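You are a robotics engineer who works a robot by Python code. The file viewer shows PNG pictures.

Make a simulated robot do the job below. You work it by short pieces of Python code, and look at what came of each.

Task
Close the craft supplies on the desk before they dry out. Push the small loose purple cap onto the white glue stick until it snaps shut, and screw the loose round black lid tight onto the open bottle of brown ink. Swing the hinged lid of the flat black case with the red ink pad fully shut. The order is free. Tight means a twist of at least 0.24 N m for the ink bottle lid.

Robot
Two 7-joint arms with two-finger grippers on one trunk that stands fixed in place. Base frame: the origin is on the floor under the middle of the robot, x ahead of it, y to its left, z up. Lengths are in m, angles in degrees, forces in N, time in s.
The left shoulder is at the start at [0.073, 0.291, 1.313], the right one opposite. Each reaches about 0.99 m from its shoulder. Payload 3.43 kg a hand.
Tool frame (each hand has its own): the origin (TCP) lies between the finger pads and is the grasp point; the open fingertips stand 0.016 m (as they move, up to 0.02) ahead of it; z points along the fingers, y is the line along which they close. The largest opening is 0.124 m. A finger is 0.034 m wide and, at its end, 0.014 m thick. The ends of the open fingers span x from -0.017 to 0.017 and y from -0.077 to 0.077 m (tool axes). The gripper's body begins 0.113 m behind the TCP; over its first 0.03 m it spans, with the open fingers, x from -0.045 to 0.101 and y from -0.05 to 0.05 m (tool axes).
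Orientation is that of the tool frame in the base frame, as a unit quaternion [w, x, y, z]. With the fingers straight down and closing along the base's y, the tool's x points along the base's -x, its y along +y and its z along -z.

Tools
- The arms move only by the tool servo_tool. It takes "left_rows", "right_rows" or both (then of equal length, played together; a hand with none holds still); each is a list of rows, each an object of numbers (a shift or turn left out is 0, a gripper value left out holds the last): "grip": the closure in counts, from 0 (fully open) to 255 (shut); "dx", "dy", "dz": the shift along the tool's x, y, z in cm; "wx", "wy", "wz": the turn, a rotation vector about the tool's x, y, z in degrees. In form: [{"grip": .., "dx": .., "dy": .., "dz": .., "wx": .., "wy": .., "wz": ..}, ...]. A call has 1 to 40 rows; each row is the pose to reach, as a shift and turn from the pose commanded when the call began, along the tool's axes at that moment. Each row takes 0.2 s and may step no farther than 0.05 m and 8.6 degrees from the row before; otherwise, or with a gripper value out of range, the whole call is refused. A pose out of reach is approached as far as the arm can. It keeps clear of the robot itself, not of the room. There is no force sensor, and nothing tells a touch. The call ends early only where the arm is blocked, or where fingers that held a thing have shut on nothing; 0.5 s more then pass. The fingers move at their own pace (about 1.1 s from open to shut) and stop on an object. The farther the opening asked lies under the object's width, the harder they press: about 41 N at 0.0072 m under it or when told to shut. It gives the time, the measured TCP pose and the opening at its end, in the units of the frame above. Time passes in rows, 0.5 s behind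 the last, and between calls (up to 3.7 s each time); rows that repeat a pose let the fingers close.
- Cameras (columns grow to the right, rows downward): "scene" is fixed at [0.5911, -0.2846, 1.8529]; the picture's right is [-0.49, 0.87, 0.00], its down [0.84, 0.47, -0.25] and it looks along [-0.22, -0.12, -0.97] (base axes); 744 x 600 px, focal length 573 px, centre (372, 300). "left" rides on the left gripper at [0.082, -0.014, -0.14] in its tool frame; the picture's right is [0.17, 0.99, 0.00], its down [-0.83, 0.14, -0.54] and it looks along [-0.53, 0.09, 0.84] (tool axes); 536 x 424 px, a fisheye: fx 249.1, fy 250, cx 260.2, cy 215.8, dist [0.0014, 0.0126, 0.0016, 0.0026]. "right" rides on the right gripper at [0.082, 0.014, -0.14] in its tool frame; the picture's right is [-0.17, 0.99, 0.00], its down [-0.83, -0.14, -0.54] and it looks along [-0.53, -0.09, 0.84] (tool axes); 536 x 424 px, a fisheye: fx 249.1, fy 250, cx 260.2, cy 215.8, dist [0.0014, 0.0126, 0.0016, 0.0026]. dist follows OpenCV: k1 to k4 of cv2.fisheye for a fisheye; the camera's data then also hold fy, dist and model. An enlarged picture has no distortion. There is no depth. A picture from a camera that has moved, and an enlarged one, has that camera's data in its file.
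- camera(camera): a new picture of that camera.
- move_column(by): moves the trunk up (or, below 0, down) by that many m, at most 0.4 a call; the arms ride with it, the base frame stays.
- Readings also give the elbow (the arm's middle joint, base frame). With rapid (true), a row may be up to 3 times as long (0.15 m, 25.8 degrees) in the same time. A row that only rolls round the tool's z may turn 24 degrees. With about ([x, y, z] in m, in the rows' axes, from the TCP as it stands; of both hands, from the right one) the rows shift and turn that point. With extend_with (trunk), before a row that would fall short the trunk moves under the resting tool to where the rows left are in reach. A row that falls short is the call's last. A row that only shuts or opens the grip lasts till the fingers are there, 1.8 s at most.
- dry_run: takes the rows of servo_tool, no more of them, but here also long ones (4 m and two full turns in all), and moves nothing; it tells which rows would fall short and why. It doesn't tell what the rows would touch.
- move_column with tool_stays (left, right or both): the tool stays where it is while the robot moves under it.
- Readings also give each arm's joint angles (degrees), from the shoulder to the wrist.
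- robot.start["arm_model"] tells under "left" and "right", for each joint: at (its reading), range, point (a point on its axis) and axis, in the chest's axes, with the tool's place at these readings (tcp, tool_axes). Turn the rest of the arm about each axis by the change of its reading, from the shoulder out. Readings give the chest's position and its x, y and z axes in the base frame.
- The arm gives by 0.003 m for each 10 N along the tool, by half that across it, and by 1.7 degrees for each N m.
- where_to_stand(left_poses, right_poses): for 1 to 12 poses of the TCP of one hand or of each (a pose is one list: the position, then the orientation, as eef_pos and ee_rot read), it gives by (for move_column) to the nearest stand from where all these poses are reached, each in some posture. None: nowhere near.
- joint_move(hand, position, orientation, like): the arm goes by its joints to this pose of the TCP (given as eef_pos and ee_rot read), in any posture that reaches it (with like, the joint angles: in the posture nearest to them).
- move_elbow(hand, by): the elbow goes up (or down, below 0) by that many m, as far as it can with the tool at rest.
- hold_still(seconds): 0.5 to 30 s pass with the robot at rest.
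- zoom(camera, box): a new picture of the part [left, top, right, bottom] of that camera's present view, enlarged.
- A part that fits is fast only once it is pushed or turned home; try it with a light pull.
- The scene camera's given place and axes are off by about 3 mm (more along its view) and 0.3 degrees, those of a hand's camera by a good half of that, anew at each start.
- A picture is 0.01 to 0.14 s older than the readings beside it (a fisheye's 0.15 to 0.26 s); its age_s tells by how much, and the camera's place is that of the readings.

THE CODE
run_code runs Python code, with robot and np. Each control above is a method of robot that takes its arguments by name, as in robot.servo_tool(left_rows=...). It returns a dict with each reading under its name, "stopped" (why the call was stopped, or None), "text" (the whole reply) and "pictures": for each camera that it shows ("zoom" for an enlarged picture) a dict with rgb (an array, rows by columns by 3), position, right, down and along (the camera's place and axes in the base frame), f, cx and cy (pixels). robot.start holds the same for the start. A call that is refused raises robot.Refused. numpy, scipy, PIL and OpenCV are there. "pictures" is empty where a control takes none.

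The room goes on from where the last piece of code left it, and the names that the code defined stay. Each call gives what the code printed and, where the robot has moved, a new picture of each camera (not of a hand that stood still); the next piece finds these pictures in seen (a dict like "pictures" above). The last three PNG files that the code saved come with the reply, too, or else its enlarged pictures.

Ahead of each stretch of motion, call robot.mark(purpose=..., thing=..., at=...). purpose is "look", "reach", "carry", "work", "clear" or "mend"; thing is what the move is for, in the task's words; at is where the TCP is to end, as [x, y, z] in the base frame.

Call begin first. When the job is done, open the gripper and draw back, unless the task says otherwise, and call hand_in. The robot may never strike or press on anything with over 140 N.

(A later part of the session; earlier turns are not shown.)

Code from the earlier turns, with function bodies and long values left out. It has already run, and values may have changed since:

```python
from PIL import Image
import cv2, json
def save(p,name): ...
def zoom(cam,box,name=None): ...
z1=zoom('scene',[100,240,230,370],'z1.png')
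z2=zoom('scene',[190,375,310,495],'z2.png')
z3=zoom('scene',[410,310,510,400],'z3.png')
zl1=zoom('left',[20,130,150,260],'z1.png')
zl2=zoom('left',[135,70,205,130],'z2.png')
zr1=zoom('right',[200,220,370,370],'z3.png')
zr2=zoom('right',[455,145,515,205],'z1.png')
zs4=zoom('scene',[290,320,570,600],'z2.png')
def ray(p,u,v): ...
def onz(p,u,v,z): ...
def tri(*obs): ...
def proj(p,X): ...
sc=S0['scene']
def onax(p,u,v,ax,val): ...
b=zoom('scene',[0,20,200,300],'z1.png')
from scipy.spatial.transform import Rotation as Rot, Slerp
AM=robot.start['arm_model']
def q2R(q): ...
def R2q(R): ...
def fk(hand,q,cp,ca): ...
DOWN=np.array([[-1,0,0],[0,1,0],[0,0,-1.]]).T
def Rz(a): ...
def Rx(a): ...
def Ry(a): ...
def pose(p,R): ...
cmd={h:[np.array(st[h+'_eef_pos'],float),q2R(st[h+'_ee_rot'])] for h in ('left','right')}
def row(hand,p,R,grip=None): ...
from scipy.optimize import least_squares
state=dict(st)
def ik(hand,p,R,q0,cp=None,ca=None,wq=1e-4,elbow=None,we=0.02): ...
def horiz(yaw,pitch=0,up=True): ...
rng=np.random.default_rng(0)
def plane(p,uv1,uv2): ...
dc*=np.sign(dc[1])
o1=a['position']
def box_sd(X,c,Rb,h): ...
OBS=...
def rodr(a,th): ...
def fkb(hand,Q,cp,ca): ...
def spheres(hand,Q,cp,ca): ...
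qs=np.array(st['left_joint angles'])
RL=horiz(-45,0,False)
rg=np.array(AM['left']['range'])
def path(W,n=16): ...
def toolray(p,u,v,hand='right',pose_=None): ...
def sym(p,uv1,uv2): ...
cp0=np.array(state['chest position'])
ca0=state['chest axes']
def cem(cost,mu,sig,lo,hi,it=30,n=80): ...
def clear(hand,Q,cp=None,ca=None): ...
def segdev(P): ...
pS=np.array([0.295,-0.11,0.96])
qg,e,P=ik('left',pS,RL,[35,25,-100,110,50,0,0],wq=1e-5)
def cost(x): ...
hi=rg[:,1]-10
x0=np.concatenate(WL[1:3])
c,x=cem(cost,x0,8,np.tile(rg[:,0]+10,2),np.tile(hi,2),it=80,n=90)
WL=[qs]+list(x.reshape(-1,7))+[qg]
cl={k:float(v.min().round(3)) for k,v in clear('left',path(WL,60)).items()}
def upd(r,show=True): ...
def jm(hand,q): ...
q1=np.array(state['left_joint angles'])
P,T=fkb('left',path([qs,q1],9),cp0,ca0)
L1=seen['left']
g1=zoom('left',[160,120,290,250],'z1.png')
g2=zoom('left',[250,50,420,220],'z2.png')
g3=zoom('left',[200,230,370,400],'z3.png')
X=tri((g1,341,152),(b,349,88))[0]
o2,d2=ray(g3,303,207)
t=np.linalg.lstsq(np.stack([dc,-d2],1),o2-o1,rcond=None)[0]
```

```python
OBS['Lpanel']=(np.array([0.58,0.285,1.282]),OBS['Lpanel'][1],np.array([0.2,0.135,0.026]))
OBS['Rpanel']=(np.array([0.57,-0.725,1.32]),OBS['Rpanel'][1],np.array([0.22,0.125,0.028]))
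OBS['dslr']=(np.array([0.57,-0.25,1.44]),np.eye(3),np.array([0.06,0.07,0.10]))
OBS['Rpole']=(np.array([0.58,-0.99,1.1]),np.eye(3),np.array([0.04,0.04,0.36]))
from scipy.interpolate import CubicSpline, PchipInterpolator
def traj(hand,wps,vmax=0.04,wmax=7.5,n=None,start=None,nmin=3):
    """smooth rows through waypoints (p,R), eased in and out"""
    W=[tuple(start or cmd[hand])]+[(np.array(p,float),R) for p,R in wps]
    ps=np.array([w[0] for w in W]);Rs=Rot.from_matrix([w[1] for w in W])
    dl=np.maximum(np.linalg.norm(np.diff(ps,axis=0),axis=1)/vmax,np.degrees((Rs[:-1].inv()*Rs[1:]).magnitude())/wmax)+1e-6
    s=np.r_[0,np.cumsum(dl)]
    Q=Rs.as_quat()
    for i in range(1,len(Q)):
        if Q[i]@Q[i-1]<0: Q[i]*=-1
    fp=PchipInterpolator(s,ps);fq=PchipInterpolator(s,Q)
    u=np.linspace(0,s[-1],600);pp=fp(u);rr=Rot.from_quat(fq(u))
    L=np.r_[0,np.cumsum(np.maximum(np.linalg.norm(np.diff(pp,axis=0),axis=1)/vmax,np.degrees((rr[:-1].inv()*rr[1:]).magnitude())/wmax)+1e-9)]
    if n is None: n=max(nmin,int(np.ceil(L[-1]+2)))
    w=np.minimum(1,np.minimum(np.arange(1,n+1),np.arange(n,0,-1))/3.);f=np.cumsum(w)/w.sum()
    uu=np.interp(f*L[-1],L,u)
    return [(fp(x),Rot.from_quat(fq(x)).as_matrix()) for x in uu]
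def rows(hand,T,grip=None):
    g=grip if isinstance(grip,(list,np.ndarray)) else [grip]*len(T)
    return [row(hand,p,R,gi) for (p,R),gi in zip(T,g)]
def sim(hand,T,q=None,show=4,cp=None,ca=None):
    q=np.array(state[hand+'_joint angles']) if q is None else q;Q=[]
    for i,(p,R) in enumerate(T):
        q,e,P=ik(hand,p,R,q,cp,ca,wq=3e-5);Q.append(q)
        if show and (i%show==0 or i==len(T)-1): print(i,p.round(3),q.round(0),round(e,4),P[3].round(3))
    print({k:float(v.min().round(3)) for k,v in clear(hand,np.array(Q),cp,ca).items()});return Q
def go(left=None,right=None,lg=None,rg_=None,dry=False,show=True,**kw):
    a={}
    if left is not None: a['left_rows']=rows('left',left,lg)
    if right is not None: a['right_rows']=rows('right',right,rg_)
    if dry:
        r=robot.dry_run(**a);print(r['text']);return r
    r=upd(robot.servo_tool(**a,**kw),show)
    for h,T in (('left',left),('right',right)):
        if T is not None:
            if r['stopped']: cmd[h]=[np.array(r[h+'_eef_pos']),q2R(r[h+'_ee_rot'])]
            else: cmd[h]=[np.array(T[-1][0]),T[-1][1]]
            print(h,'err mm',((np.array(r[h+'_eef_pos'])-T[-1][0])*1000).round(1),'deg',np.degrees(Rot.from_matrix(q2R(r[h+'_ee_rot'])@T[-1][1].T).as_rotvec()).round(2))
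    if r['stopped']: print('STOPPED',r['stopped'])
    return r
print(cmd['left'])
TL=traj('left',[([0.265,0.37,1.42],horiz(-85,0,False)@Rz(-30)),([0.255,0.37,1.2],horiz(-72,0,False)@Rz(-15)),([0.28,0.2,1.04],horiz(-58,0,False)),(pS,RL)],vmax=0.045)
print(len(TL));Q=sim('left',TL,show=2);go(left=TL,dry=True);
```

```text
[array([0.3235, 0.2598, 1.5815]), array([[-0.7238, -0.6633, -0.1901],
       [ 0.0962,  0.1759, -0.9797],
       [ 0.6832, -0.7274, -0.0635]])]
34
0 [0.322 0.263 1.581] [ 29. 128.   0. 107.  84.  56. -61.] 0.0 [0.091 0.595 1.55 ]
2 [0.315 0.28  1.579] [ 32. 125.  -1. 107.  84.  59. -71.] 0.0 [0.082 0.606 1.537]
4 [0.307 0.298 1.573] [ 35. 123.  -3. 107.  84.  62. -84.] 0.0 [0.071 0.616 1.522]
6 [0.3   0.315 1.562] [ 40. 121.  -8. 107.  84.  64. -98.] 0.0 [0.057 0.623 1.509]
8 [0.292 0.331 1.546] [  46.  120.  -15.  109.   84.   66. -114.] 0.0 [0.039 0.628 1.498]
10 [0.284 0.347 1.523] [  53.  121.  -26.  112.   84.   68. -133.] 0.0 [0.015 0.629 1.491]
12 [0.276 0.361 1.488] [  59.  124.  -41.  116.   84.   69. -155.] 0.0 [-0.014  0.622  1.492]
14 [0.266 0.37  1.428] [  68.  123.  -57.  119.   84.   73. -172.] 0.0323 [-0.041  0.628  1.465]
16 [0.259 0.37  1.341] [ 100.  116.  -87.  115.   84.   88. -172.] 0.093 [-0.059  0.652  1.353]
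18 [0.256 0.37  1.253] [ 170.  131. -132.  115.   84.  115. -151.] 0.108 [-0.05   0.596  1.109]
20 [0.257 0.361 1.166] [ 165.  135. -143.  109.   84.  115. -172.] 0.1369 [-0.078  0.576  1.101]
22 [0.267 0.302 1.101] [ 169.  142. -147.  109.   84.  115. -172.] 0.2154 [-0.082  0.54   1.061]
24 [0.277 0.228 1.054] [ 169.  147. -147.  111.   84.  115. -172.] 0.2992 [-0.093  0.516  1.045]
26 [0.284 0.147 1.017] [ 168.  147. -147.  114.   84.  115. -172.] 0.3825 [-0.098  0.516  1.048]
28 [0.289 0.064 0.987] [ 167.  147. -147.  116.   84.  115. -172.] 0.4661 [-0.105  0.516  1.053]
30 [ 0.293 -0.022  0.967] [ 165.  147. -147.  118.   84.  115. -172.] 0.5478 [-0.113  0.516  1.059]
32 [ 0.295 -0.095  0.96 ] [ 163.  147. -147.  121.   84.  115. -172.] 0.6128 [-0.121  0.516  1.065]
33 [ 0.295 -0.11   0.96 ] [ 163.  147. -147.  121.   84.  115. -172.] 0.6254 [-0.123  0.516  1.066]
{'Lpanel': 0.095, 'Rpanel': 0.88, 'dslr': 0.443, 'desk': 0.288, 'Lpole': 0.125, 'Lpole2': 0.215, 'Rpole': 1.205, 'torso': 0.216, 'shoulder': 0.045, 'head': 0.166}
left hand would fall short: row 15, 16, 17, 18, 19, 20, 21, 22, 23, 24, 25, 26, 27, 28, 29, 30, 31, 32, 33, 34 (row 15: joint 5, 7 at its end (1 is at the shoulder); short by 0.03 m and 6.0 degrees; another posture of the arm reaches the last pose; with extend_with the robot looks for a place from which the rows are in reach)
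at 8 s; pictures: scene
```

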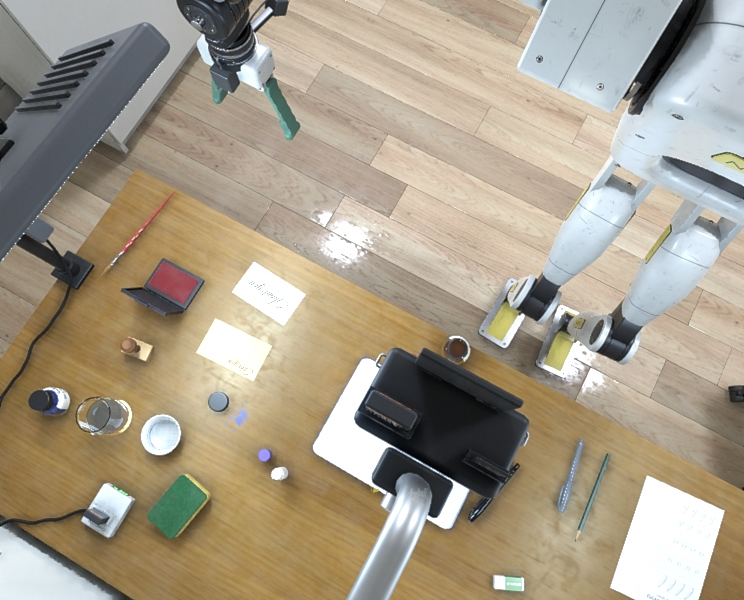

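```python
def mkcost(qa,qb):
    def cost(x):
        n=24;W=[qa]+list(x.reshape(-1,7))+[qb];Q=path(W,n);c=clear('left',Q)
        P,T=fkb('left',Q,cp0,ca0);rr=Rot.from_matrix(T)
        J=sum(w*max(m-c[k].min(),0) for k,(m,w) in dict(Lpanel=(.06,100),Lpole=(.06,100),Lpole2=(.06,100),desk=(.07,100),torso=(.02,60),shoulder=(.07,60),head=(.06,60)).items())
        return J+sum(np.linalg.norm(W[i+1]-W[i]) for i in range(len(W)-1))*3e-3+np.linalg.norm(np.diff(P[:,7],axis=0),axis=1).sum()*1.5+(rr[:-1].inv()*rr[1:]).magnitude().sum()*0.3
    return cost
plans={}
for up,seed in ((True,[45,20,-120,115,70,-15,-160]),(False,qg)):
    qb,e,P=ik('left',pS,horiz(-45,0,up),seed,wq=1e-5);print('UP',up,qb.round(0),e,P[3])
    c,x=cem(mkcost(q1,qb),[70,110,-100,128,60,60,-110],14,rg[:,0]+10,hi,it=50,n=70)
    W=[q1,x,qb];print(c,x.round(0),{k:float(v.min().round(3)) for k,v in clear('left',path(W,60)).items()})
    Q=np.r_[np.linspace(W[0],W[1],5)[1:],np.linspace(W[1],W[2],5)[1:]]
    P,T=fkb('left',Q,cp0,ca0)
    TL=traj('left',[(P[i,7],Rot.from_matrix(T[i]).as_matrix()) for i in range(len(Q)-1)]+[(pS,horiz(-45,0,up))],vmax=0.045,wmax=8)
    print(len(TL));sim('left',TL,show=3)
    if len(TL)<=40: go(left=TL,dry=True)
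    plans[up]=TL
```

```text
UP True [  57.   10. -131.  114.   84.  -15. -172.] 0.01874155140287489 [0.2542 0.3372 0.9751]
3.0384928435728558 [  62.  112. -128.  134.   72.   61. -130.] {'Lpanel': 0.06, 'Rpanel': 0.62, 'dslr': 0.416, 'desk': 0.135, 'Lpole': 0.091, 'Lpole2': 0.126, 'Rpole': 0.823, 'torso': 0.052, 'shoulder': 0.092, 'head': 0.163}
28
0 [0.33  0.269 1.572] [ 30. 127.  -2. 108.  83.  56. -61.] 0.0 [0.089 0.598 1.547]
3 [0.365 0.337 1.485] [ 35. 125. -28. 113.  83.  56. -75.] 0.0 [0.066 0.614 1.524]
6 [0.356 0.4   1.37 ] [ 39. 122. -58. 119.  84.  57. -91.] 0.0 [0.048 0.631 1.495]
9 [0.307 0.42  1.252] [  40.  116.  -89.  127.   84.   58. -112.] 0.0 [0.041 0.652 1.446]
12 [0.253 0.386 1.153] [  40.  102. -115.  133.   82.   56. -134.] 0.0 [0.046 0.673 1.362]
15 [0.323 0.324 1.062] [  44.   84. -110.  128.   72.   39. -143.] 0.0 [0.085 0.67  1.241]
18 [0.355 0.221 0.991] [  45.   65. -109.  125.   67.   25. -153.] 0.0 [0.126 0.627 1.129]
21 [0.353 0.097 0.946] [  44.   47. -108.  121.   64.   12. -162.] 0.0 [0.152 0.552 1.039]
24 [ 0.331 -0.031  0.946] [  48.   27. -116.  119.   70.   -4. -172.] 0.0 [0.194 0.443 0.979]
27 [ 0.295 -0.11   0.96 ] [  57.   10. -131.  114.   84.  -15. -172.] 0.0187 [0.254 0.337 0.975]
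{'Lpanel': 0.061, 'Rpanel': 0.62, 'dslr': 0.416, 'desk': 0.135, 'Lpole': 0.094, 'Lpole2': 0.125, 'Rpole': 0.823, 'torso': 0.052, 'shoulder': 0.088, 'head': 0.173}
left hand would fall short: row 26, 27, 28 (row 26: joint 5, 7 at its end (1 is at the shoulder); short by 0.012 m and 1.0 degrees; another posture of the arm reaches the last pose; with extend_with the robot looks for a place from which the rows are in reach)
UP False [ 32.  20. -99. 119.  54.  -7.  -5.] 1.9067984967690234e-09 [0.1045 0.3928 0.9415]
3.8003639653839385 [  62.  118. -121.  131.   74.   62.  -79.] {'Lpanel': 0.06, 'Rpanel': 0.615, 'dslr': 0.41, 'desk': 0.107, 'Lpole': 0.085, 'Lpole2': 0.115, 'Rpole': 0.824, 'torso': 0.023, 'shoulder': 0.072, 'head': 0.163}
33
0 [0.33  0.269 1.572] [ 30. 127.  -2. 108.  83.  56. -60.] 0.0 [0.089 0.598 1.547]
3 [0.363 0.339 1.484] [ 37. 126. -29. 113.  81.  57. -64.] 0.0 [0.059 0.613 1.526]
6 [0.353 0.406 1.373] [ 40. 125. -60. 119.  84.  57. -68.] 0.0 [0.04  0.624 1.506]
9 [0.303 0.434 1.27 ] [ 44. 120. -90. 126.  84.  59. -74.] 0.0 [0.021 0.641 1.469]
12 [0.254 0.424 1.19 ] [  48.  112. -116.  131.   84.   59.  -77.] 0.0 [0.016 0.66  1.413]
15 [0.303 0.385 1.125] [  50.   99. -113.  129.   74.   49.  -66.] 0.0 [0.049 0.676 1.336]
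18 [0.334 0.325 1.06 ] [  50.   86. -112.  127.   67.   39.  -54.] 0.0 [0.085 0.673 1.256]
21 [0.348 0.242 1.   ] [  48.   70. -111.  125.   65.   29.  -43.] 0.0 [0.122 0.644 1.163]
24 [0.343 0.144 0.957] [  45.   55. -111.  124.   63.   17.  -32.] 0.0 [0.142 0.591 1.079]
27 [0.328 0.035 0.942] [  42.   40. -108.  121.   62.    7.  -20.] 0.0 [0.148 0.513 1.006]
30 [ 0.305 -0.074  0.951] [  38.   24. -105.  119.   60.   -5.   -8.] 0.0 [0.138 0.421 0.955]
32 [ 0.295 -0.11   0.96 ] [  36.   19. -104.  119.   59.   -8.   -4.] 0.0 [0.131 0.388 0.943]
{'Lpanel': 0.063, 'Rpanel': 0.615, 'dslr': 0.41, 'desk': 0.108, 'Lpole': 0.088, 'Lpole2': 0.113, 'Rpole': 0.824, 'torso': 0.024, 'shoulder': 0.071, 'head': 0.172}
left hand would fall short: row 27, 28, 29, 30, 31, 32, 33 (row 27: joint 3, 7 at its end (1 is at the shoulder); short by 0.019 m and 177.0 degrees; another posture of the arm reaches the last pose; with extend_with the robot looks for a place from which the rows are in reach)
at 8 s; pictures: scene
```

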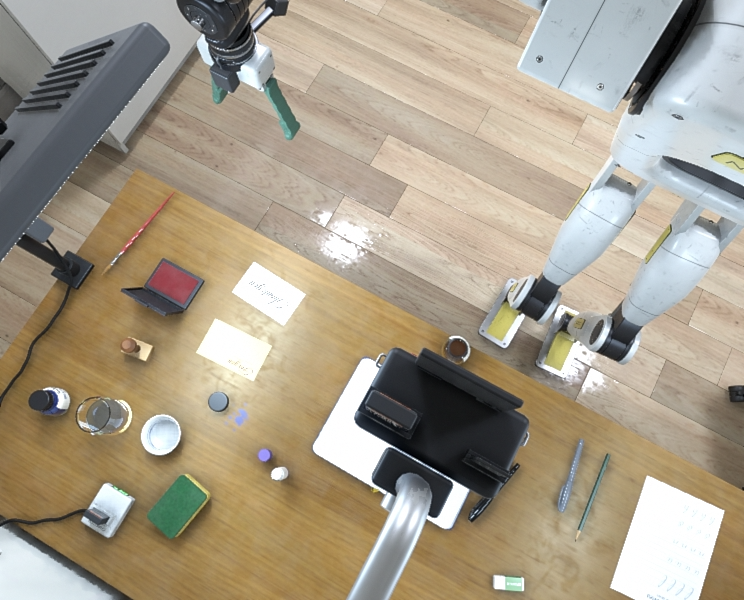

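```python
def rows(hand,T,grip=None):
    g=grip if isinstance(grip,(list,np.ndarray)) else [grip]*len(T)
    out=[];prev=np.zeros(3)
    for (p,R),gi in zip(T,g):
        r=row(hand,p,R,gi);w=np.array([r['wx'],r['wy'],r['wz']]);nw=np.linalg.norm(w)
        if nw>1e-6: w=min([w*(nw+360*k)/nw for k in (-1,0,1)],key=lambda v:np.linalg.norm(v-prev))
        r['wx'],r['wy'],r['wz']=map(float,w);prev=w;out.append(r)
    return out
def margin_ik(hand,p,R,q0,cp,ca):
    rgs=np.array(AM[hand]['range'])
    def f(q):
        P,T=fk(hand,q,cp,ca);m=np.minimum(q-rgs[:,0],rgs[:,1]-q)
        return np.r_[P[-1]-p,0.3*Rot.from_matrix(T@R.T).as_rotvec(),2e-3*np.exp(-m/8)]
    s=least_squares(f,np.array(q0,float));return s.x,np.linalg.norm(s.fun[:6]),fk(hand,s.x,cp,ca)[0]
for dz,dx,pt in ((0,0,26),(-0.06,0.02,33)):
  for yaw in (-35,-45,-55):
    for p in ([0.355,-0.233,0.76],[0.285,-0.16,0.765],[0.30,-0.11,0.88+dz]):
        q,e,P=margin_ik('left',np.array(p),horiz(yaw),[45,0,-115,85,65,-10,-165],cp0+[dx,0,dz],Ry(pt).T)
        print(dz,yaw,p,q.round(0),round(e,4),P[3].round(3))
```

```text
0 -35 [0.355, -0.233, 0.76] [  27.  -14.  -88.   45.   57.   18. -155.] 0.0 [0.078 0.164 0.948]
0 -35 [0.285, -0.16, 0.765] [  25.   -1.  -99.   62.   67.   12. -157.] 0.0 [0.058 0.25  0.929]
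0 -35 [0.3, -0.11, 0.88] [  38.    9. -115.   97.   79.   -6. -172.] 0.0002 [0.141 0.325 0.934]
0 -45 [0.355, -0.233, 0.76] [  35.   -7.  -99.   54.   54.   11. -150.] 0.0 [0.126 0.212 0.939]
0 -45 [0.285, -0.16, 0.765] [  33.    4. -108.   69.   64.    8. -153.] 0.0 [0.11  0.289 0.929]
0 -45 [0.3, -0.11, 0.88] [  47.   14. -121.  101.   74.   -8. -166.] 0.0 [0.193 0.356 0.952]
0 -55 [0.355, -0.233, 0.76] [  42.   -2. -104.   59.   48.   10. -145.] 0.0 [0.169 0.246 0.942]
0 -55 [0.285, -0.16, 0.765] [  41.    8. -114.   73.   59.    7. -149.] 0.0 [0.159 0.317 0.937]
0 -55 [0.3, -0.11, 0.88] [  55.   18. -125.  104.   66.   -7. -160.] 0.0 [0.238 0.383 0.976]
-0.06 -35 [0.355, -0.233, 0.76] [  41.   -9. -105.   63.   68.   -2. -158.] 0.0 [0.134 0.199 0.878]
-0.06 -35 [0.285, -0.16, 0.765] [  36.    1. -110.   78.   75.    1. -166.] 0.0 [0.103 0.271 0.865]
-0.06 -35 [0.3, -0.11, 0.8200000000000001] [  44.    9. -116.   97.   81.   -5. -174.] 0.0003 [0.149 0.323 0.87 ]
-0.06 -45 [0.355, -0.233, 0.76] [  49.   -4. -112.   71.   63.   -6. -153.] 0.0 [0.187 0.238 0.88 ]
-0.06 -45 [0.285, -0.16, 0.765] [  45.    6. -117.   84.   71.   -2. -162.] 0.0 [0.158 0.304 0.871]
-0.06 -45 [0.3, -0.11, 0.8200000000000001] [  52.   13. -122.  102.   75.   -7. -169.] 0.0001 [0.202 0.353 0.886]
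-0.06 -55 [0.355, -0.233, 0.76] [  56.    1. -115.   76.   56.   -4. -148.] 0.0 [0.231 0.268 0.891]
-0.06 -55 [0.285, -0.16, 0.765] [  53.   10. -122.   89.   65.   -3. -156.] 0.0 [0.209 0.329 0.885]
-0.06 -55 [0.3, -0.11, 0.8200000000000001] [  61.   17. -127.  105.   68.   -7. -162.] 0.0 [0.249 0.38  0.91 ]
at 8 s; pictures: none, as the robot has not moved
```

```python
pS=np.array([0.295,-0.14,0.885]);RS=horiz(-50)
qb,e,P=margin_ik('left',pS,RS,[45,14,-120,100,70,-8,-165],cp0,ca0);print(qb.round(0),e)
c,x=cem(mkcost(q1,qb),[62,112,-128,132,72,61,-130],8,rg[:,0]+10,hi,it=40,n=70)
W=[q1,x,qb]
Q=np.r_[np.linspace(W[0],W[1],4)[1:],np.linspace(W[1],W[2],4)[1:]]
P,T=fkb('left',Q,cp0,ca0)
pw=P[:,7].copy();print(pw)
pw[0,0]=0.33;pw[1,0]=0.305;pw[2,0]=0.28;pw[3,0]=0.31;pw[4,0]=0.32
TL=traj('left',[(pw[i],Rot.from_matrix(T[i]).as_matrix()) for i in range(len(Q)-1)]+[(pS,RS)],vmax=0.045,wmax=8)
print(len(TL));Q=sim('left',TL,show=3)
r=go(left=TL,dry=True)
cl=clear('left',np.array(Q))
if 'every row' in r['text'] and cl['Lpanel'].min()>0.04 and cl['desk'].min()>0.05:
    robot.mark(purpose='reach',thing='open bottle of brown ink',at=[float(v) for v in pS])
    go(left=TL)
```

```text
[  51.   11. -124.  101.   71.  -10. -164.] 2.2806015957678038e-05
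[[ 0.3637  0.3626  1.4305]
 [ 0.3166  0.4082  1.2841]
 [ 0.2322  0.3863  1.1917]
 [ 0.3161  0.3016  1.0256]
 [ 0.3396  0.1079  0.9018]
 [ 0.295  -0.14    0.885 ]]
27
0 [0.325 0.27  1.57 ] [ 31. 127.  -3. 109.  83.  56. -61.] 0.0 [0.084 0.599 1.546]
3 [0.33  0.34  1.474] [ 42. 127. -37. 118.  84.  59. -76.] 0.0 [0.037 0.61  1.527]
6 [0.32  0.395 1.352] [ 42. 124. -66. 123.  84.  62. -96.] 0.0 [0.031 0.627 1.499]
9 [0.288 0.399 1.231] [  33.  114.  -90.  131.   84.   60. -120.] 0.0 [0.058 0.657 1.437]
12 [0.292 0.353 1.108] [  28.   94.  -94.  129.   73.   50. -139.] 0.0 [0.071 0.677 1.31 ]
15 [0.313 0.277 1.   ] [  30.   76.  -93.  122.   61.   39. -148.] 0.0 [0.079 0.657 1.189]
18 [0.319 0.169 0.921] [  32.   58.  -95.  116.   54.   28. -156.] 0.0 [0.092 0.602 1.084]
21 [0.317 0.038 0.894] [  33.   41.  -96.  114.   49.   14. -165.] 0.0 [0.106 0.522 1.005]
24 [ 0.302 -0.096  0.886] [  33.   24.  -97.  107.   47.    3. -172.] 0.0 [0.113 0.418 0.95 ]
26 [ 0.295 -0.14   0.885] [  36.   17. -101.  104.   50.   -1. -172.] 0.0 [0.129 0.377 0.94 ]
{'Lpanel': 0.038, 'Rpanel': 0.65, 'dslr': 0.446, 'desk': 0.116, 'Lpole': 0.122, 'Lpole2': 0.154, 'Rpole': 0.801, 'torso': 0.071, 'shoulder': 0.098, 'head': 0.172}
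every row is in reach
at 8 s; pictures: scene
```

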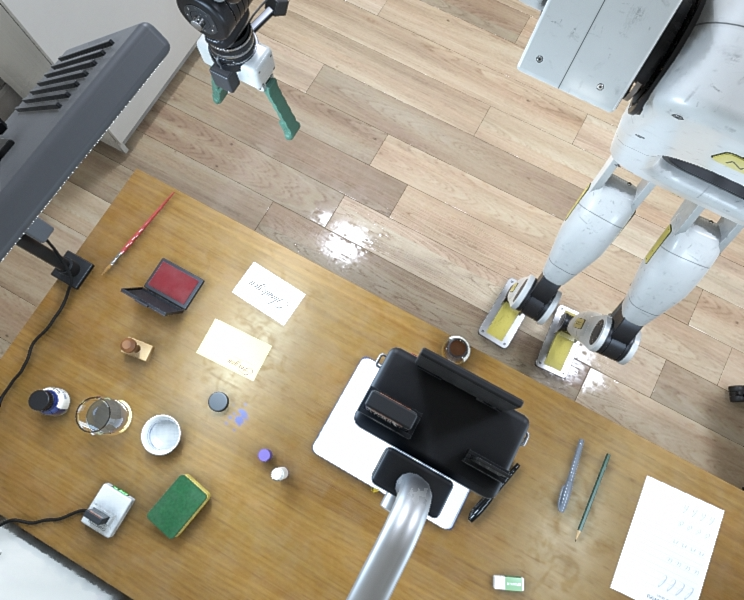

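```python
pw[1,0]=0.29;pw[2,0]=0.255;pw[3,0]=0.295;pw[4,0]=0.305
TL=traj('left',[(pw[i],Rot.from_matrix(T[i]).as_matrix()) for i in range(5)]+[(pS,RS)],vmax=0.045,wmax=8)
print(len(TL));Q=sim('left',TL,show=0)
r=go(left=TL,dry=True)
cl=clear('left',np.array(Q))
if 'every row' in r['text'] and cl['Lpanel'].min()>0.045 and cl['desk'].min()>0.05:
    robot.mark(purpose='reach',thing='open bottle of brown ink',at=[float(v) for v in pS])
    go(left=TL)
```

```text
28
{'Lpanel': 0.06, 'Rpanel': 0.65, 'dslr': 0.446, 'desk': 0.123, 'Lpole': 0.122, 'Lpole2': 0.165, 'Rpole': 0.801, 'torso': 0.071, 'shoulder': 0.082, 'head': 0.172}
every row is in reach
clock: 13.7
left_eef_pos: [0.2954, -0.1416, 0.8857]
left_ee_rot: [0.296, 0.641, -0.298, 0.642]
left_width: 0.124
left_joint angles: [42.8, 15.4, -111.2, 102.5, 59.6, -5.0, -168.4]
left_elbow: [0.1684, 0.3634, 0.947]
right_eef_pos: [0.2126, -0.7118, 1.0155]
right_ee_rot: [0.001, 0.0, 1.0, 0.0]
right_width: 0.1237
right_joint angles: [62.6, 122.5, -64.7, 113.6, -58.8, 14.6, 91.5]
right_elbow: [-0.0258, -0.6314, 1.4689]
left joints allow a turn about the tool's z of: [10.0, -360.0]
trunk travel left (down, up): [-0.468, 0.123]
chest position: [0.0544, 0.0002, 1.3215]
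chest axes: [[0.8983, 0.0, -0.4393], [0.0, 1.0, 0.0], [0.4393, -0.0001, 0.8983]]
left err mm [ 0.4 -1.6  0.7] deg [ 0.11 -0.14  0.31]
at 14 s; pictures: scene, left
```

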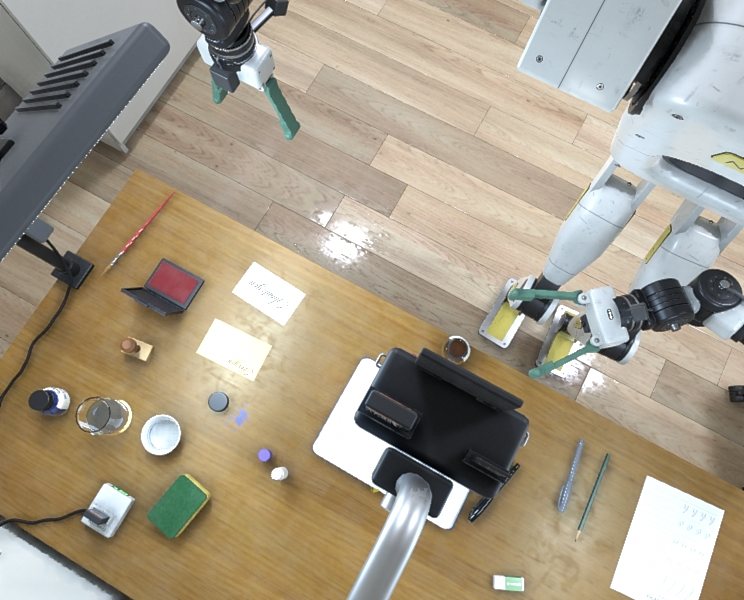

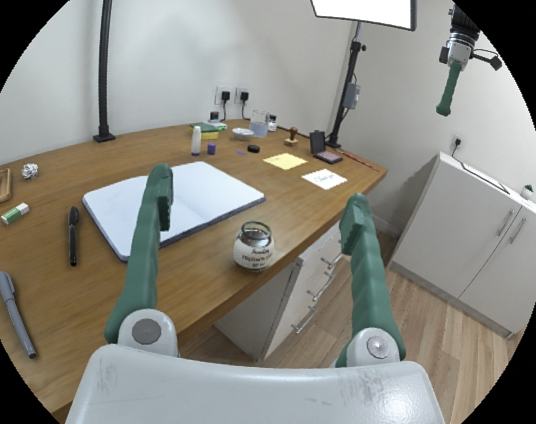

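```python
def zoom(cam,box,name=None):
    r=robot.zoom(camera=cam,box=[int(round(v)) for v in box]); p=r['pictures']['zoom'];p['cam']=cam
    if cam!='scene': p['pose']=(np.array(state[cam+'_eef_pos']),q2R(state[cam+'_ee_rot']))
    if name: save(p,name)
    return p
def look(cam,X,size,name=None):
    p=robot.camera(camera=cam)['pictures'][cam];u,v=proj(p,np.array(X))[0];H,W_=p['rgb'].shape[:2]
    u=np.clip(u,size/2,W_-size/2);v=np.clip(v,size/2,H-size/2)
    return zoom(cam,[u-size/2,v-size/2,u+size/2,v+size/2],name)
h1=zoom('left',[215,205,295,285],'z1.png')
h2=zoom('left',[180,115,230,165],'z2.png')
h3=zoom('left',[280,115,350,185],'z3.png')
hL=seen['left']
print('Rpanel lower front',tri((g1,407,202),(hL,411,28)))
robot.mark(purpose='reach',thing='hinged lid of the flat black case with the red ink pad',at=[0.213,-0.712,0.955])
r=upd(robot.move_column(by=-0.06))
```

```text
Rpanel lower front (array([ 0.363 , -0.818 ,  1.2219]), [0.002, 0.002])
clock: 15.0
left_eef_pos: [0.2951, -0.1406, 0.8271]
left_ee_rot: [0.299, 0.64, -0.301, 0.641]
left_width: 0.124
left_joint angles: [40.6, 17.1, -104.0, 104.0, 53.1, -1.7, -172.7]
left_elbow: [0.1441, 0.3718, 0.8796]
right_eef_pos: [0.214, -0.7112, 0.9559]
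right_ee_rot: [0.0, 0.0, 1.0, 0.0]
right_width: 0.1237
right_joint angles: [56.4, 127.3, -64.7, 115.3, -47.4, 17.2, 93.5]
right_elbow: [0.0068, -0.6154, 1.4463]
trunk travel left (down, up): [-0.408, 0.183]
chest position: [0.0675, 0.0005, 1.2609]
chest axes: [[0.8625, -0.0001, -0.506], [0.0, 1.0, -0.0002], [0.506, 0.0002, 0.8625]]
at 15 s; pictures: scene, right, left, z1.png, z2.png, z3.png
```

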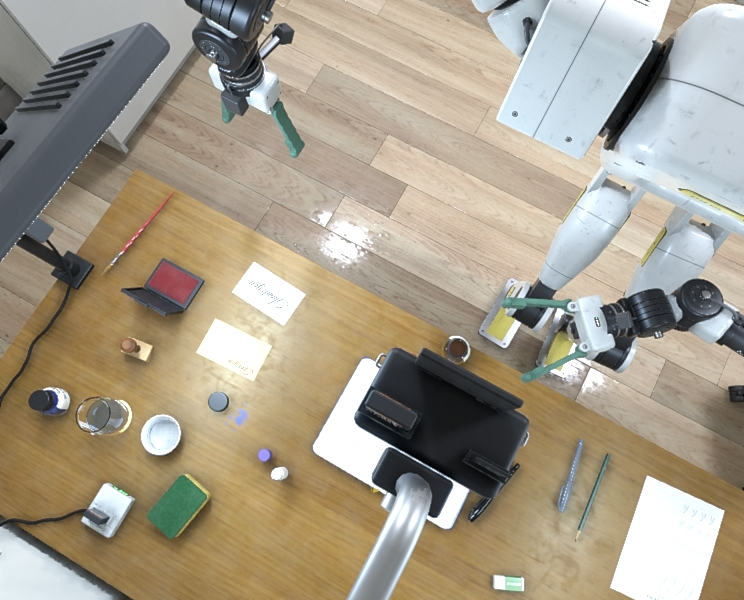

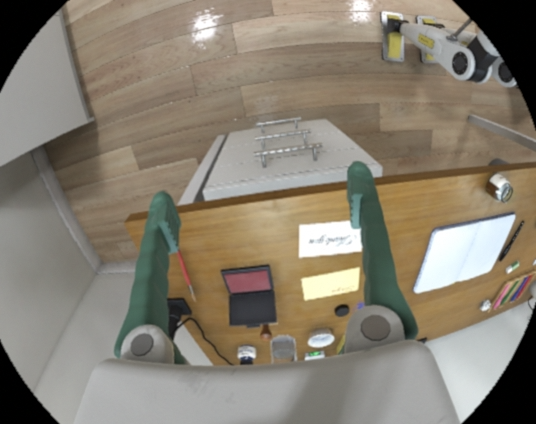

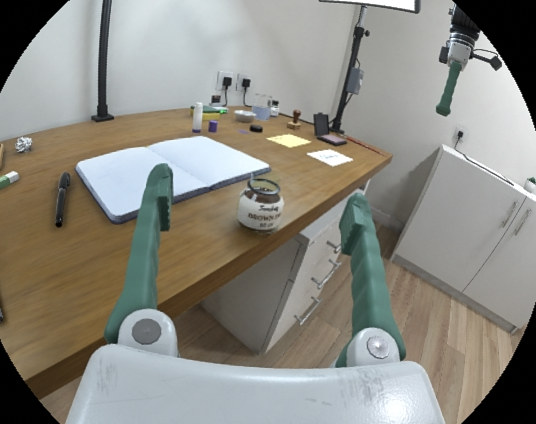

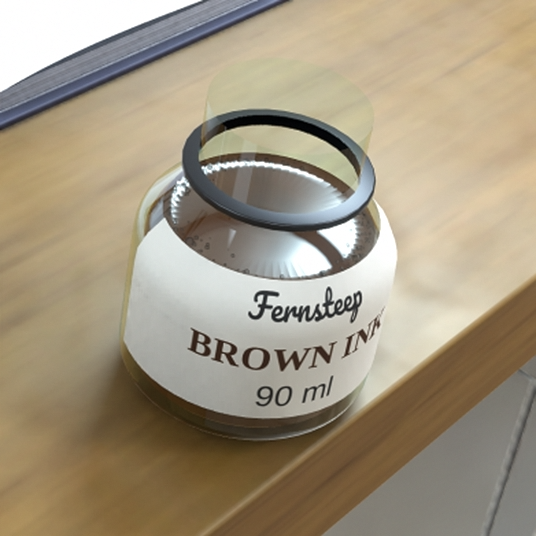

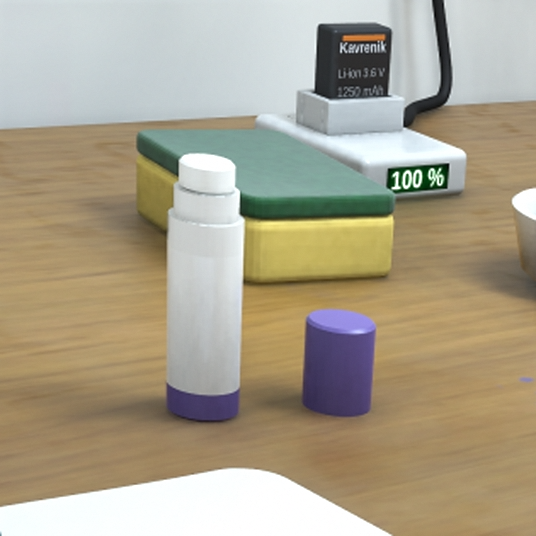

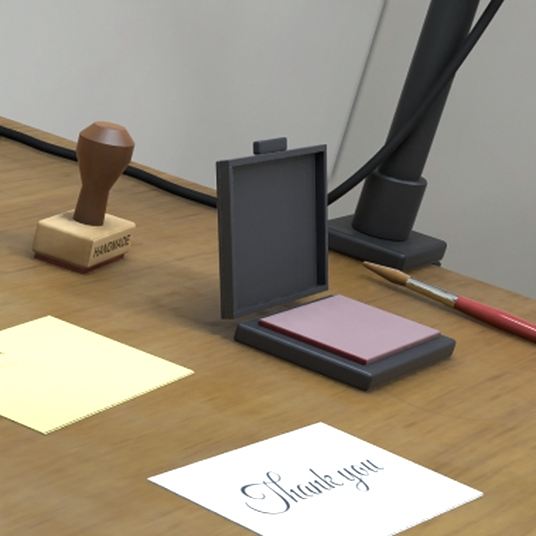

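```python
from scipy.ndimage import map_coordinates, gaussian_filter
for h in ('left','right'): cmd[h]=[np.array(state[h+'_eef_pos']),q2R(state[h+'_ee_rot'])]
for p_ in (z1,z2,z3): p_['cam']='scene'
for p_ in (zl1,zl2,g1,g3): p_['cam']='left'
for p_ in (zr1,zr2): p_['cam']='right'
sA=zoom('scene',[185,255,315,385])
rA=zoom('right',[210,212,370,345])
lA=zoom('left',[262,105,358,175])
CW=np.array([onz(sc,u,v,0.741) for u,v in [(253,261),(306,293),(283,326),(232,292)]])
CY=np.array([onz(sc,u,v,0.741) for u,v in [(215,319),(272,346),(253,381),(196,352)]])
PR=np.array([onz(z1,u,v,0.752) for u,v in [(363,98),(529,190),(458,297),(293,204)]])
POLY={'W':CW,'Y':CY,'P':PR}
def refine_poly(p,X3,rng_=14):
    im=gaussian_filter(p['rgb'].astype(float),(0.8,0.8,0));uv=proj(p,X3);H,W_=im.shape[:2]
    cen=uv.mean(0);cc=np.clip(cen,3,[W_-4,H-4])
    for it,rr in enumerate((rng_,3)):
        lines=[]
        for i in range(4):
            a_,b_=uv[i],uv[(i+1)%4];t=(b_-a_)/np.linalg.norm(b_-a_);nn=np.array([t[1],-t[0]])
            if nn@(a_-cen)<0: nn=-nn
            pts=[]
            for s in np.linspace(.06,.94,30):
                c=a_+(b_-a_)*s;ds=np.arange(-rr,rr+.01,.25);S=c+ds[:,None]*nn
                if S.min()<1 or S[:,0].max()>W_-2 or S[:,1].max()>H-2: continue
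                pr=np.stack([map_coordinates(im[...,k],[S[:,1]-.5,S[:,0]-.5],order=1) for k in range(3)],1)
                f=pr[:,0]-pr[:,1]*0.8 if X3[0,2]>0.746 else pr.sum(1)
                g=-gaussian_filter(np.gradient(f),2);pts.append(S[np.argmax(g)])
            pts=np.array(pts)
            if len(pts)<8: lines.append(None);continue
            best=None
            for k in range(60):
                i1,i2=rng.choice(len(pts),2,replace=False);d=pts[i2]-pts[i1];d/=np.linalg.norm(d)
                if abs(d@t)<0.99: continue
                inl=np.abs((pts-pts[i1])@[d[1],-d[0]])<0.7
                if best is None or inl.sum()>best.sum(): best=inl
            if best is None or best.sum()<max(8,0.5*len(pts)): lines.append(None);continue
            m=pts[best].mean(0);n_=np.linalg.svd(pts[best]-m)[2][1];lines.append(np.r_[n_,-n_@m])
        out={}
        for i in range(4):
            l1,l2=lines[i-1],lines[i]
            if l1 is not None and l2 is not None:
                x=np.cross(l1,l2);uv[i]=x[:2]/x[2];out[i]=uv[i].copy()
    return out
OBSV=[]
def addobs(p,keys,pc=None):
    im=p['rgb'].copy()
    for k in keys:
        for i,uv in refine_poly(pc or p,POLY[k],14 if pc is None else 8).items():
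            OBSV.append((p,k,i,uv));cv2.circle(im,tuple(int(round(v)) for v in uv),4,(255,0,0),1)
    return cv2.resize(im,(int(im.shape[1]*536/im.shape[0]),536))
ims=[addobs(sA,'WY'),addobs(z1,'P'),addobs(rA,'WYP'),addobs(zr1,'YP'),addobs(zl1,'WY'),addobs(g3,'WY'),addobs(h3,'WYP'),addobs(lA,'WY')]
Image.fromarray(np.hstack(ims[:2])).save('z1.png');Image.fromarray(np.hstack(ims[2:5])).save('z2.png');Image.fromarray(np.hstack(ims[5:])).save('z3.png');print(len(OBSV))
```

```text
68
at 15 s; pictures: z1.png, z2.png, z3.png
```

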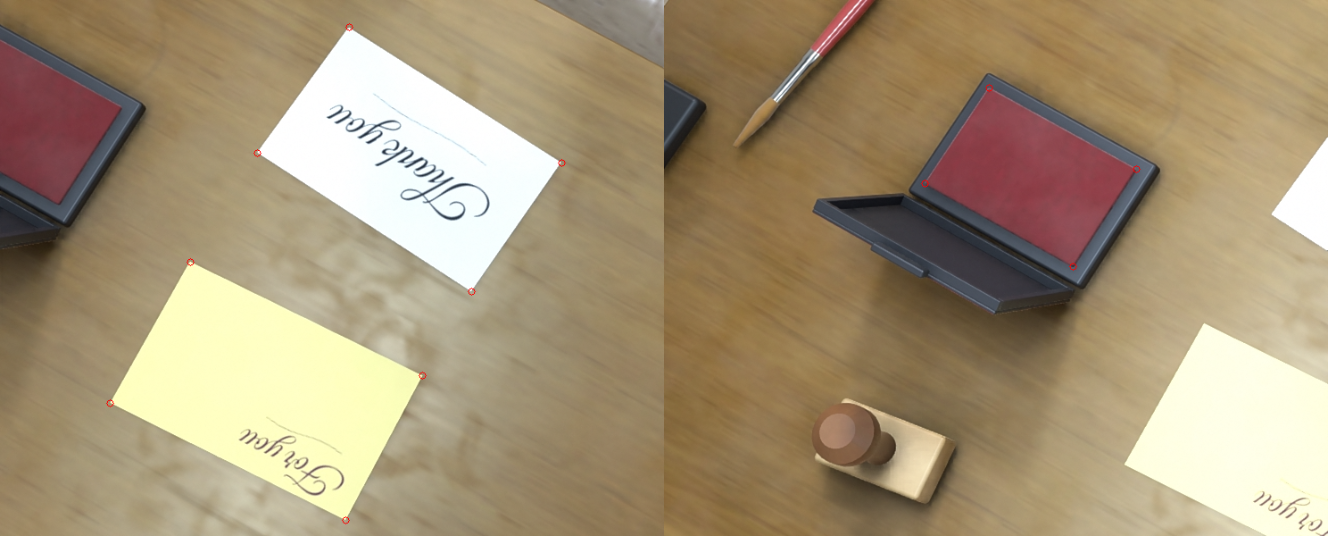

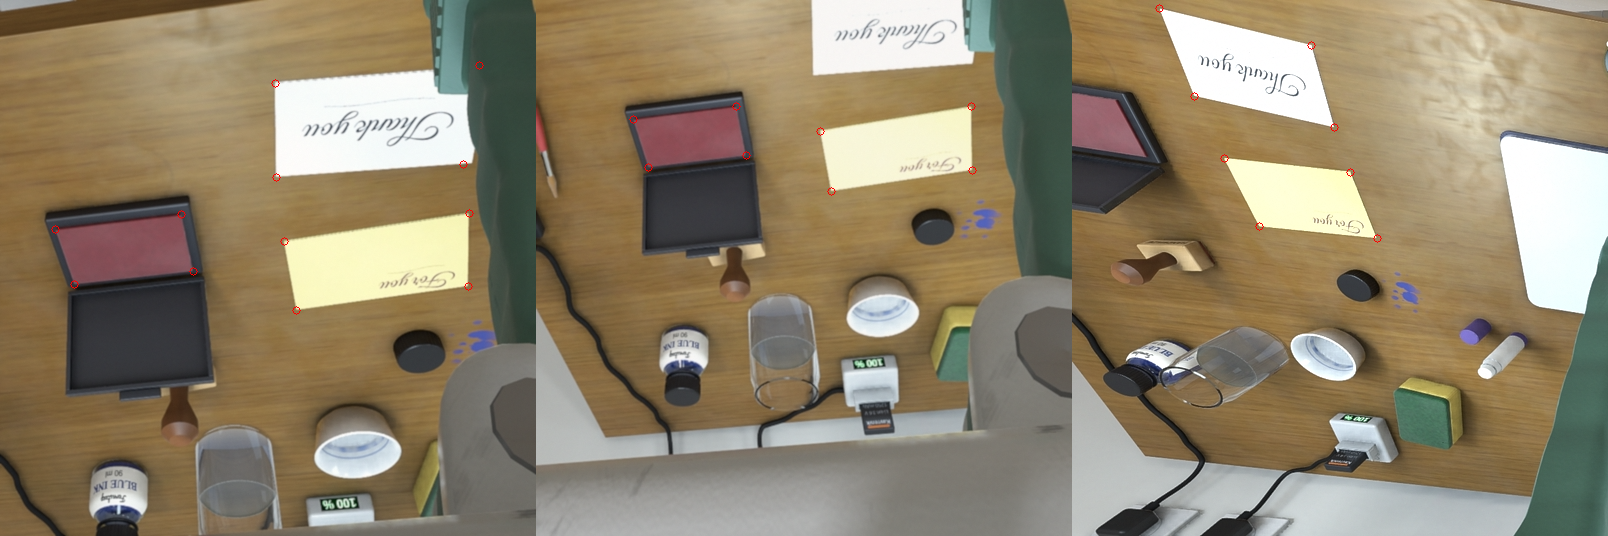

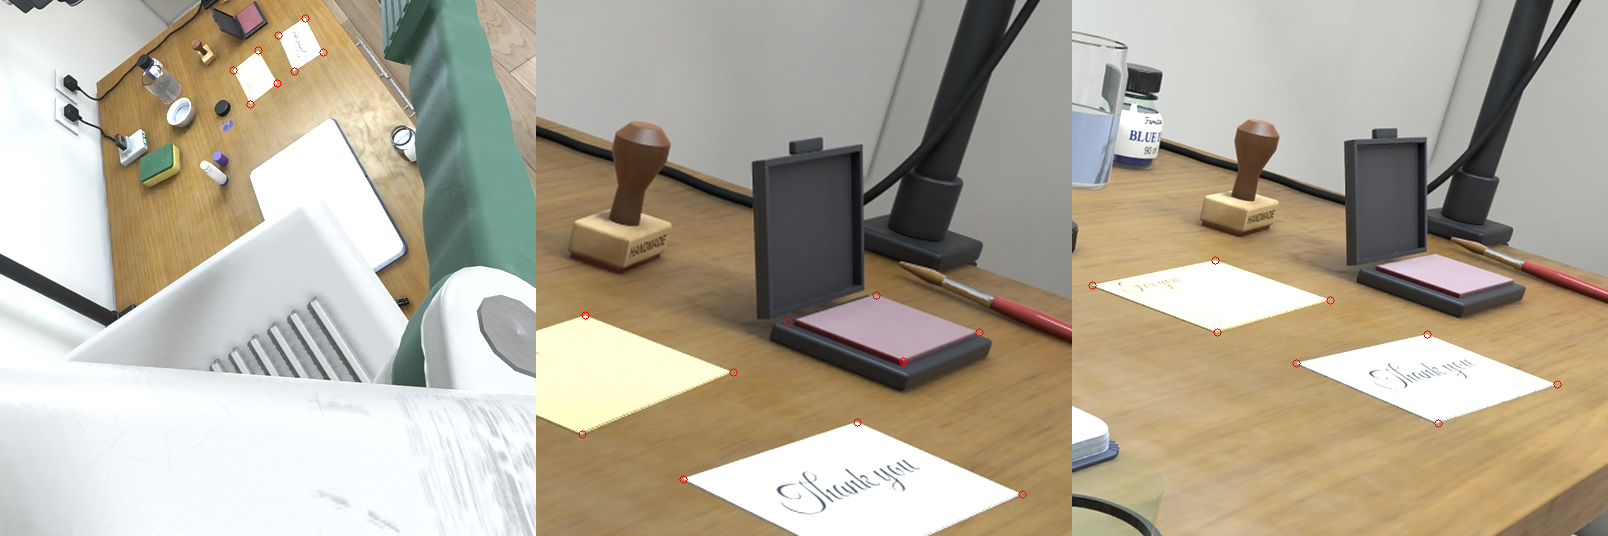

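```python
OBSV=[o for o in OBSV if not(o[0] is rA and o[1]=='W' and o[2] in(1,2)) and o[1]!='P']
CAL={k:np.zeros(6) for k in('scene','left','right')};PCAL={}
def pkey(p): return (p['cam'],)+tuple(np.round(p['position'],3))
def corr(p,cal=None,pc=None):
    cal=CAL[p['cam']] if cal is None else cal
    e=cal+(PCAL.get(pkey(p),np.zeros(6)) if pc is None else pc)
    A=np.stack([p['right'],p['down'],p['along']],1);B=A@Rot.from_rotvec(np.radians(e[3:])).as_matrix()
    q=dict(p);q['position']=p['position']+A@e[:3]/1000;q['right'],q['down'],q['along']=B.T;return q
def bundle():
    global ZD
    names=sorted({(o[1],o[2]) for o in OBSV});pk=sorted({pkey(o[0]) for o in OBSV if o[0]['cam']!='scene'});cams=['scene','left','right']
    x0=np.r_[np.concatenate([CAL[c] for c in cams]),741,np.concatenate([POLY[k][i][:2]*1000 for k,i in names]),np.zeros(6*len(pk))]
    pics={id(o[0]):o[0] for o in OBSV}
    def f(x):
        cal=dict(zip(cams,x[:18].reshape(3,6)));pts=dict(zip(names,x[19:19+2*len(names)].reshape(-1,2)));pc=dict(zip(pk,x[19+2*len(names):].reshape(-1,6)))
        cp={i:corr(p,cal[p['cam']],pc.get(pkey(p),np.zeros(6))) for i,p in pics.items()};e=[]
        for p,k,i,uv in OBSV:
            X=np.r_[pts[(k,i)],x[18]+DZ.get(k,0)]/1000;e.append((proj(cp[id(p)],X)[0]-uv)/0.8)
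        e+= [cal['scene']/[3,3,5,.3,.3,.3],cal['left']/[1.7,1.7,2.5,.17,.17,.17],cal['right']/[1.7,1.7,2.5,.17,.17,.17]]+[v/[.3,.3,.3,.04,.04,.04] for v in pc.values()]
        return np.concatenate(e)
    s=least_squares(f,x0,loss='soft_l1',f_scale=2.5);x=s.x;sd=np.sqrt(np.diag(np.linalg.inv(s.jac.T@s.jac)))
    for j,c in enumerate(cams): CAL[c]=x[6*j:6*j+6];print(c,CAL[c].round(2),sd[6*j:6*j+6].round(2))
    ZD=x[18]/1000;print('card z',x[18].round(1),sd[18].round(2),'xy sd',sd[19:21].round(2),'rms',np.sqrt(np.mean(s.fun[:2*len(OBSV)]**2))*.8)
    for j,(k,i) in enumerate(names): POLY[k][i]=np.r_[x[19+2*j:21+2*j],x[18]+DZ.get(k,0)]/1000
    for j,k in enumerate(pk): PCAL[k]=x[19+2*len(names)+6*j:][:6]
    print(np.array([PCAL[k] for k in pk]).round(2))
DZ={}
bundle()
def tric(*obs): return tri(*[(corr(p),u,v) for p,u,v in obs])
print('pad top near left',tric((z1,529,190),(h3,367,360),(lA,386,288)))
print('base near left top',tric((z1,555,188),(h3,371,376),(lA,389,302)))
print('base near right top',tric((z1,362,82),(h3,455,341),(lA,453,285)))
print('base far left top',tric((z1,468,320),(h3,238,325),(lA,286,272)))
print('lid inner hinge left',tric((z1,459,327),(h3,233,318),(lA,284,265)))
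print('lid inner hinge right',tric((z1,270,218),(h3,328,289),(lA,355,250)))
print('lid tip inner left',tric((z1,378,338),(h3,229,162),(lA,284,142)))
print('lid tip outer left',tric((z1,371,350),(h3,216,161),(lA,272,141)))
print('lid tip inner right',tric((z1,171,223),(h3,327,145),(lA,354,137)))
print('tab',tric((z1,262,292),(h3,270,140),(lA,312,129)))
print('stamp top',tric((z1,195,483),(h3,110,125),(lA,187,121)))
print('bottle ring',tric((z3,359,253),(zl2,256,311),(h1,280,168)))
print('glue top',tric((z2,504,497),(zl1,413,373),(h2,207,162)))
print('cap top',tric((z2,443,402),(zl1,397,337),(h2,341,321)))
```

```text
scene [-0.24  0.08  1.88 -0.15  0.09  0.42] [2.64 2.66 2.78 0.14 0.14 0.12]
left [ 0.26 -1.33  0.4  -0.04  0.12  0.07] [1.11 0.88 1.31 0.06 0.06 0.07]
right [-0.64 -0.58  0.06 -0.06  0.01 -0.06] [1.51 1.16 1.77 0.12 0.14 0.12]
card z 740.6 1.51 xy sd [1.19 1.68] rms 0.3385837140271807
[[-0.23  0.08 -0.02 -0.   -0.04  0.  ]
 [ 0.3  -0.11 -0.04  0.01  0.08 -0.02]
 [ 0.04 -0.05  0.05  0.    0.02  0.01]
 [-0.09  0.04  0.01 -0.02 -0.04  0.01]
 [ 0.11  0.23 -0.07 -0.04  0.02  0.01]
 [-0.13 -0.25  0.07  0.04 -0.02 -0.01]]
pad top near left (array([ 0.477 , -0.7413,  0.7531]), [0.0004, 0.0015, 0.0017])
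base near left top (array([ 0.4702, -0.7339,  0.7486]), [0.0002, 0.001, 0.0011])
base near right top (array([ 0.4707, -0.8344,  0.748 ]), [0.0007, 0.0007, 0.0007])
base far left top (array([ 0.538, -0.735,  0.747]), [0.0006, 0.0007, 0.0011])
lid inner hinge left (array([ 0.5419, -0.7361,  0.7494]), [0.0002, 0.0002, 0.0001])
lid inner hinge right (array([ 0.5409, -0.8339,  0.7504]), [0.0, 0.0002, 0.0002])
lid tip inner left (array([ 0.5641, -0.7357,  0.8141]), [0.0003, 0.0004, 0.0007])
lid tip outer left (array([ 0.5704, -0.7353,  0.813 ]), [0.0006, 0.0003, 0.0003])
lid tip inner right (array([ 0.565 , -0.8359,  0.8145]), [0.0001, 0.0003, 0.0004])
tab (array([ 0.5713, -0.785 ,  0.8186]), [0.0001, 0.0001, 0.0002])
stamp top (array([ 0.6492, -0.7698,  0.8058]), [0.0002, 0.0005, 0.0007])
bottle ring (array([ 0.3564, -0.2306,  0.7905]), [0.0004, 0.0003, 0.0007])
glue top (array([ 0.7111, -0.4079,  0.8151]), [0.0002, 0.0005, 0.0005])
cap top (array([ 0.6985, -0.4508,  0.7672]), [0.0007, 0.0003, 0.0007])
at 15 s; pictures: none, as the robot has not moved
```

```python
OBS['Rpanel']=(np.array([0.56,-0.737,1.316]),OBS['Rpanel'][1],np.array([0.205,0.135,0.03]))
RP=Rx(-30)@DOWN
TR=traj('right',[([0.36,-0.735,0.895],Ry(-12)@Rx(-22)@DOWN),([0.53,-0.775,0.875],Ry(-6)@RP),([0.602,-0.785,0.855],RP)],vmax=0.04)
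print(len(TR));Q=sim('right',TR,show=1);print(clear('right',np.array(Q))['Rpanel'].round(3));go(right=TR,dry=True);
```

```text
13
0 [ 0.224 -0.712  0.95 ] [ 57. 127. -65. 116. -47.  14.  95.] 0.0 [ 0.005 -0.617  1.441]
1 [ 0.244 -0.715  0.939] [ 57. 125. -64. 118. -45.   7.  98.] 0.0 [ 0.008 -0.623  1.431]
2 [ 0.277 -0.72   0.923] [ 57. 121. -63. 120. -44.  -4. 102.] 0.0 [ 0.021 -0.635  1.412]
3 [ 0.311 -0.726  0.909] [ 56. 116. -60. 119. -45. -13. 105.] 0.0 [ 0.039 -0.649  1.386]
4 [ 0.347 -0.733  0.898] [ 54. 109. -55. 117. -50. -20. 107.] 0.0 [ 0.06  -0.662  1.353]
5 [ 0.384 -0.74   0.891] [ 54. 102. -48. 112. -59. -24. 107.] 0.0 [ 0.082 -0.672  1.31 ]
6 [ 0.42  -0.749  0.887] [ 57.  93. -43. 105. -70. -29. 104.] 0.0 [ 0.107 -0.676  1.258]
7 [ 0.456 -0.759  0.884] [ 64.  84. -41.  96. -79. -35. 100.] 0.0 [ 0.141 -0.67   1.211]
8 [ 0.493 -0.768  0.88 ] [ 71.  75. -41.  86. -84. -41.  95.] 0.0 [ 0.18  -0.657  1.177]
9 [ 0.53  -0.775  0.875] [ 81.  69. -48.  74. -84. -44.  88.] 0.0 [ 0.223 -0.641  1.166]
10 [ 0.566 -0.781  0.866] [ 88.  62. -51.  60. -82. -47.  79.] 0.0 [ 0.269 -0.617  1.158]
11 [ 0.59  -0.784  0.859] [ 93.  56. -53.  48. -79. -49.  71.] 0.0 [ 0.303 -0.595  1.158]
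12 [ 0.602 -0.785  0.855] [ 95.  53. -55.  42. -76. -49.  66.] 0.0 [ 0.321 -0.582  1.16 ]
{'Lpanel': 0.569, 'Rpanel': 0.069, 'dslr': 0.288, 'desk': 0.061, 'Lpole': 0.676, 'Lpole2': 0.866, 'Rpole': 0.087, 'torso': 0.41, 'shoulder': 0.234, 'head': 0.299}
[0.096 0.095 0.093 0.089 0.084 0.076 0.07  0.069 0.075 0.074 0.075 0.078 0.081]
every row is in reach
at 15 s; pictures: scene
```

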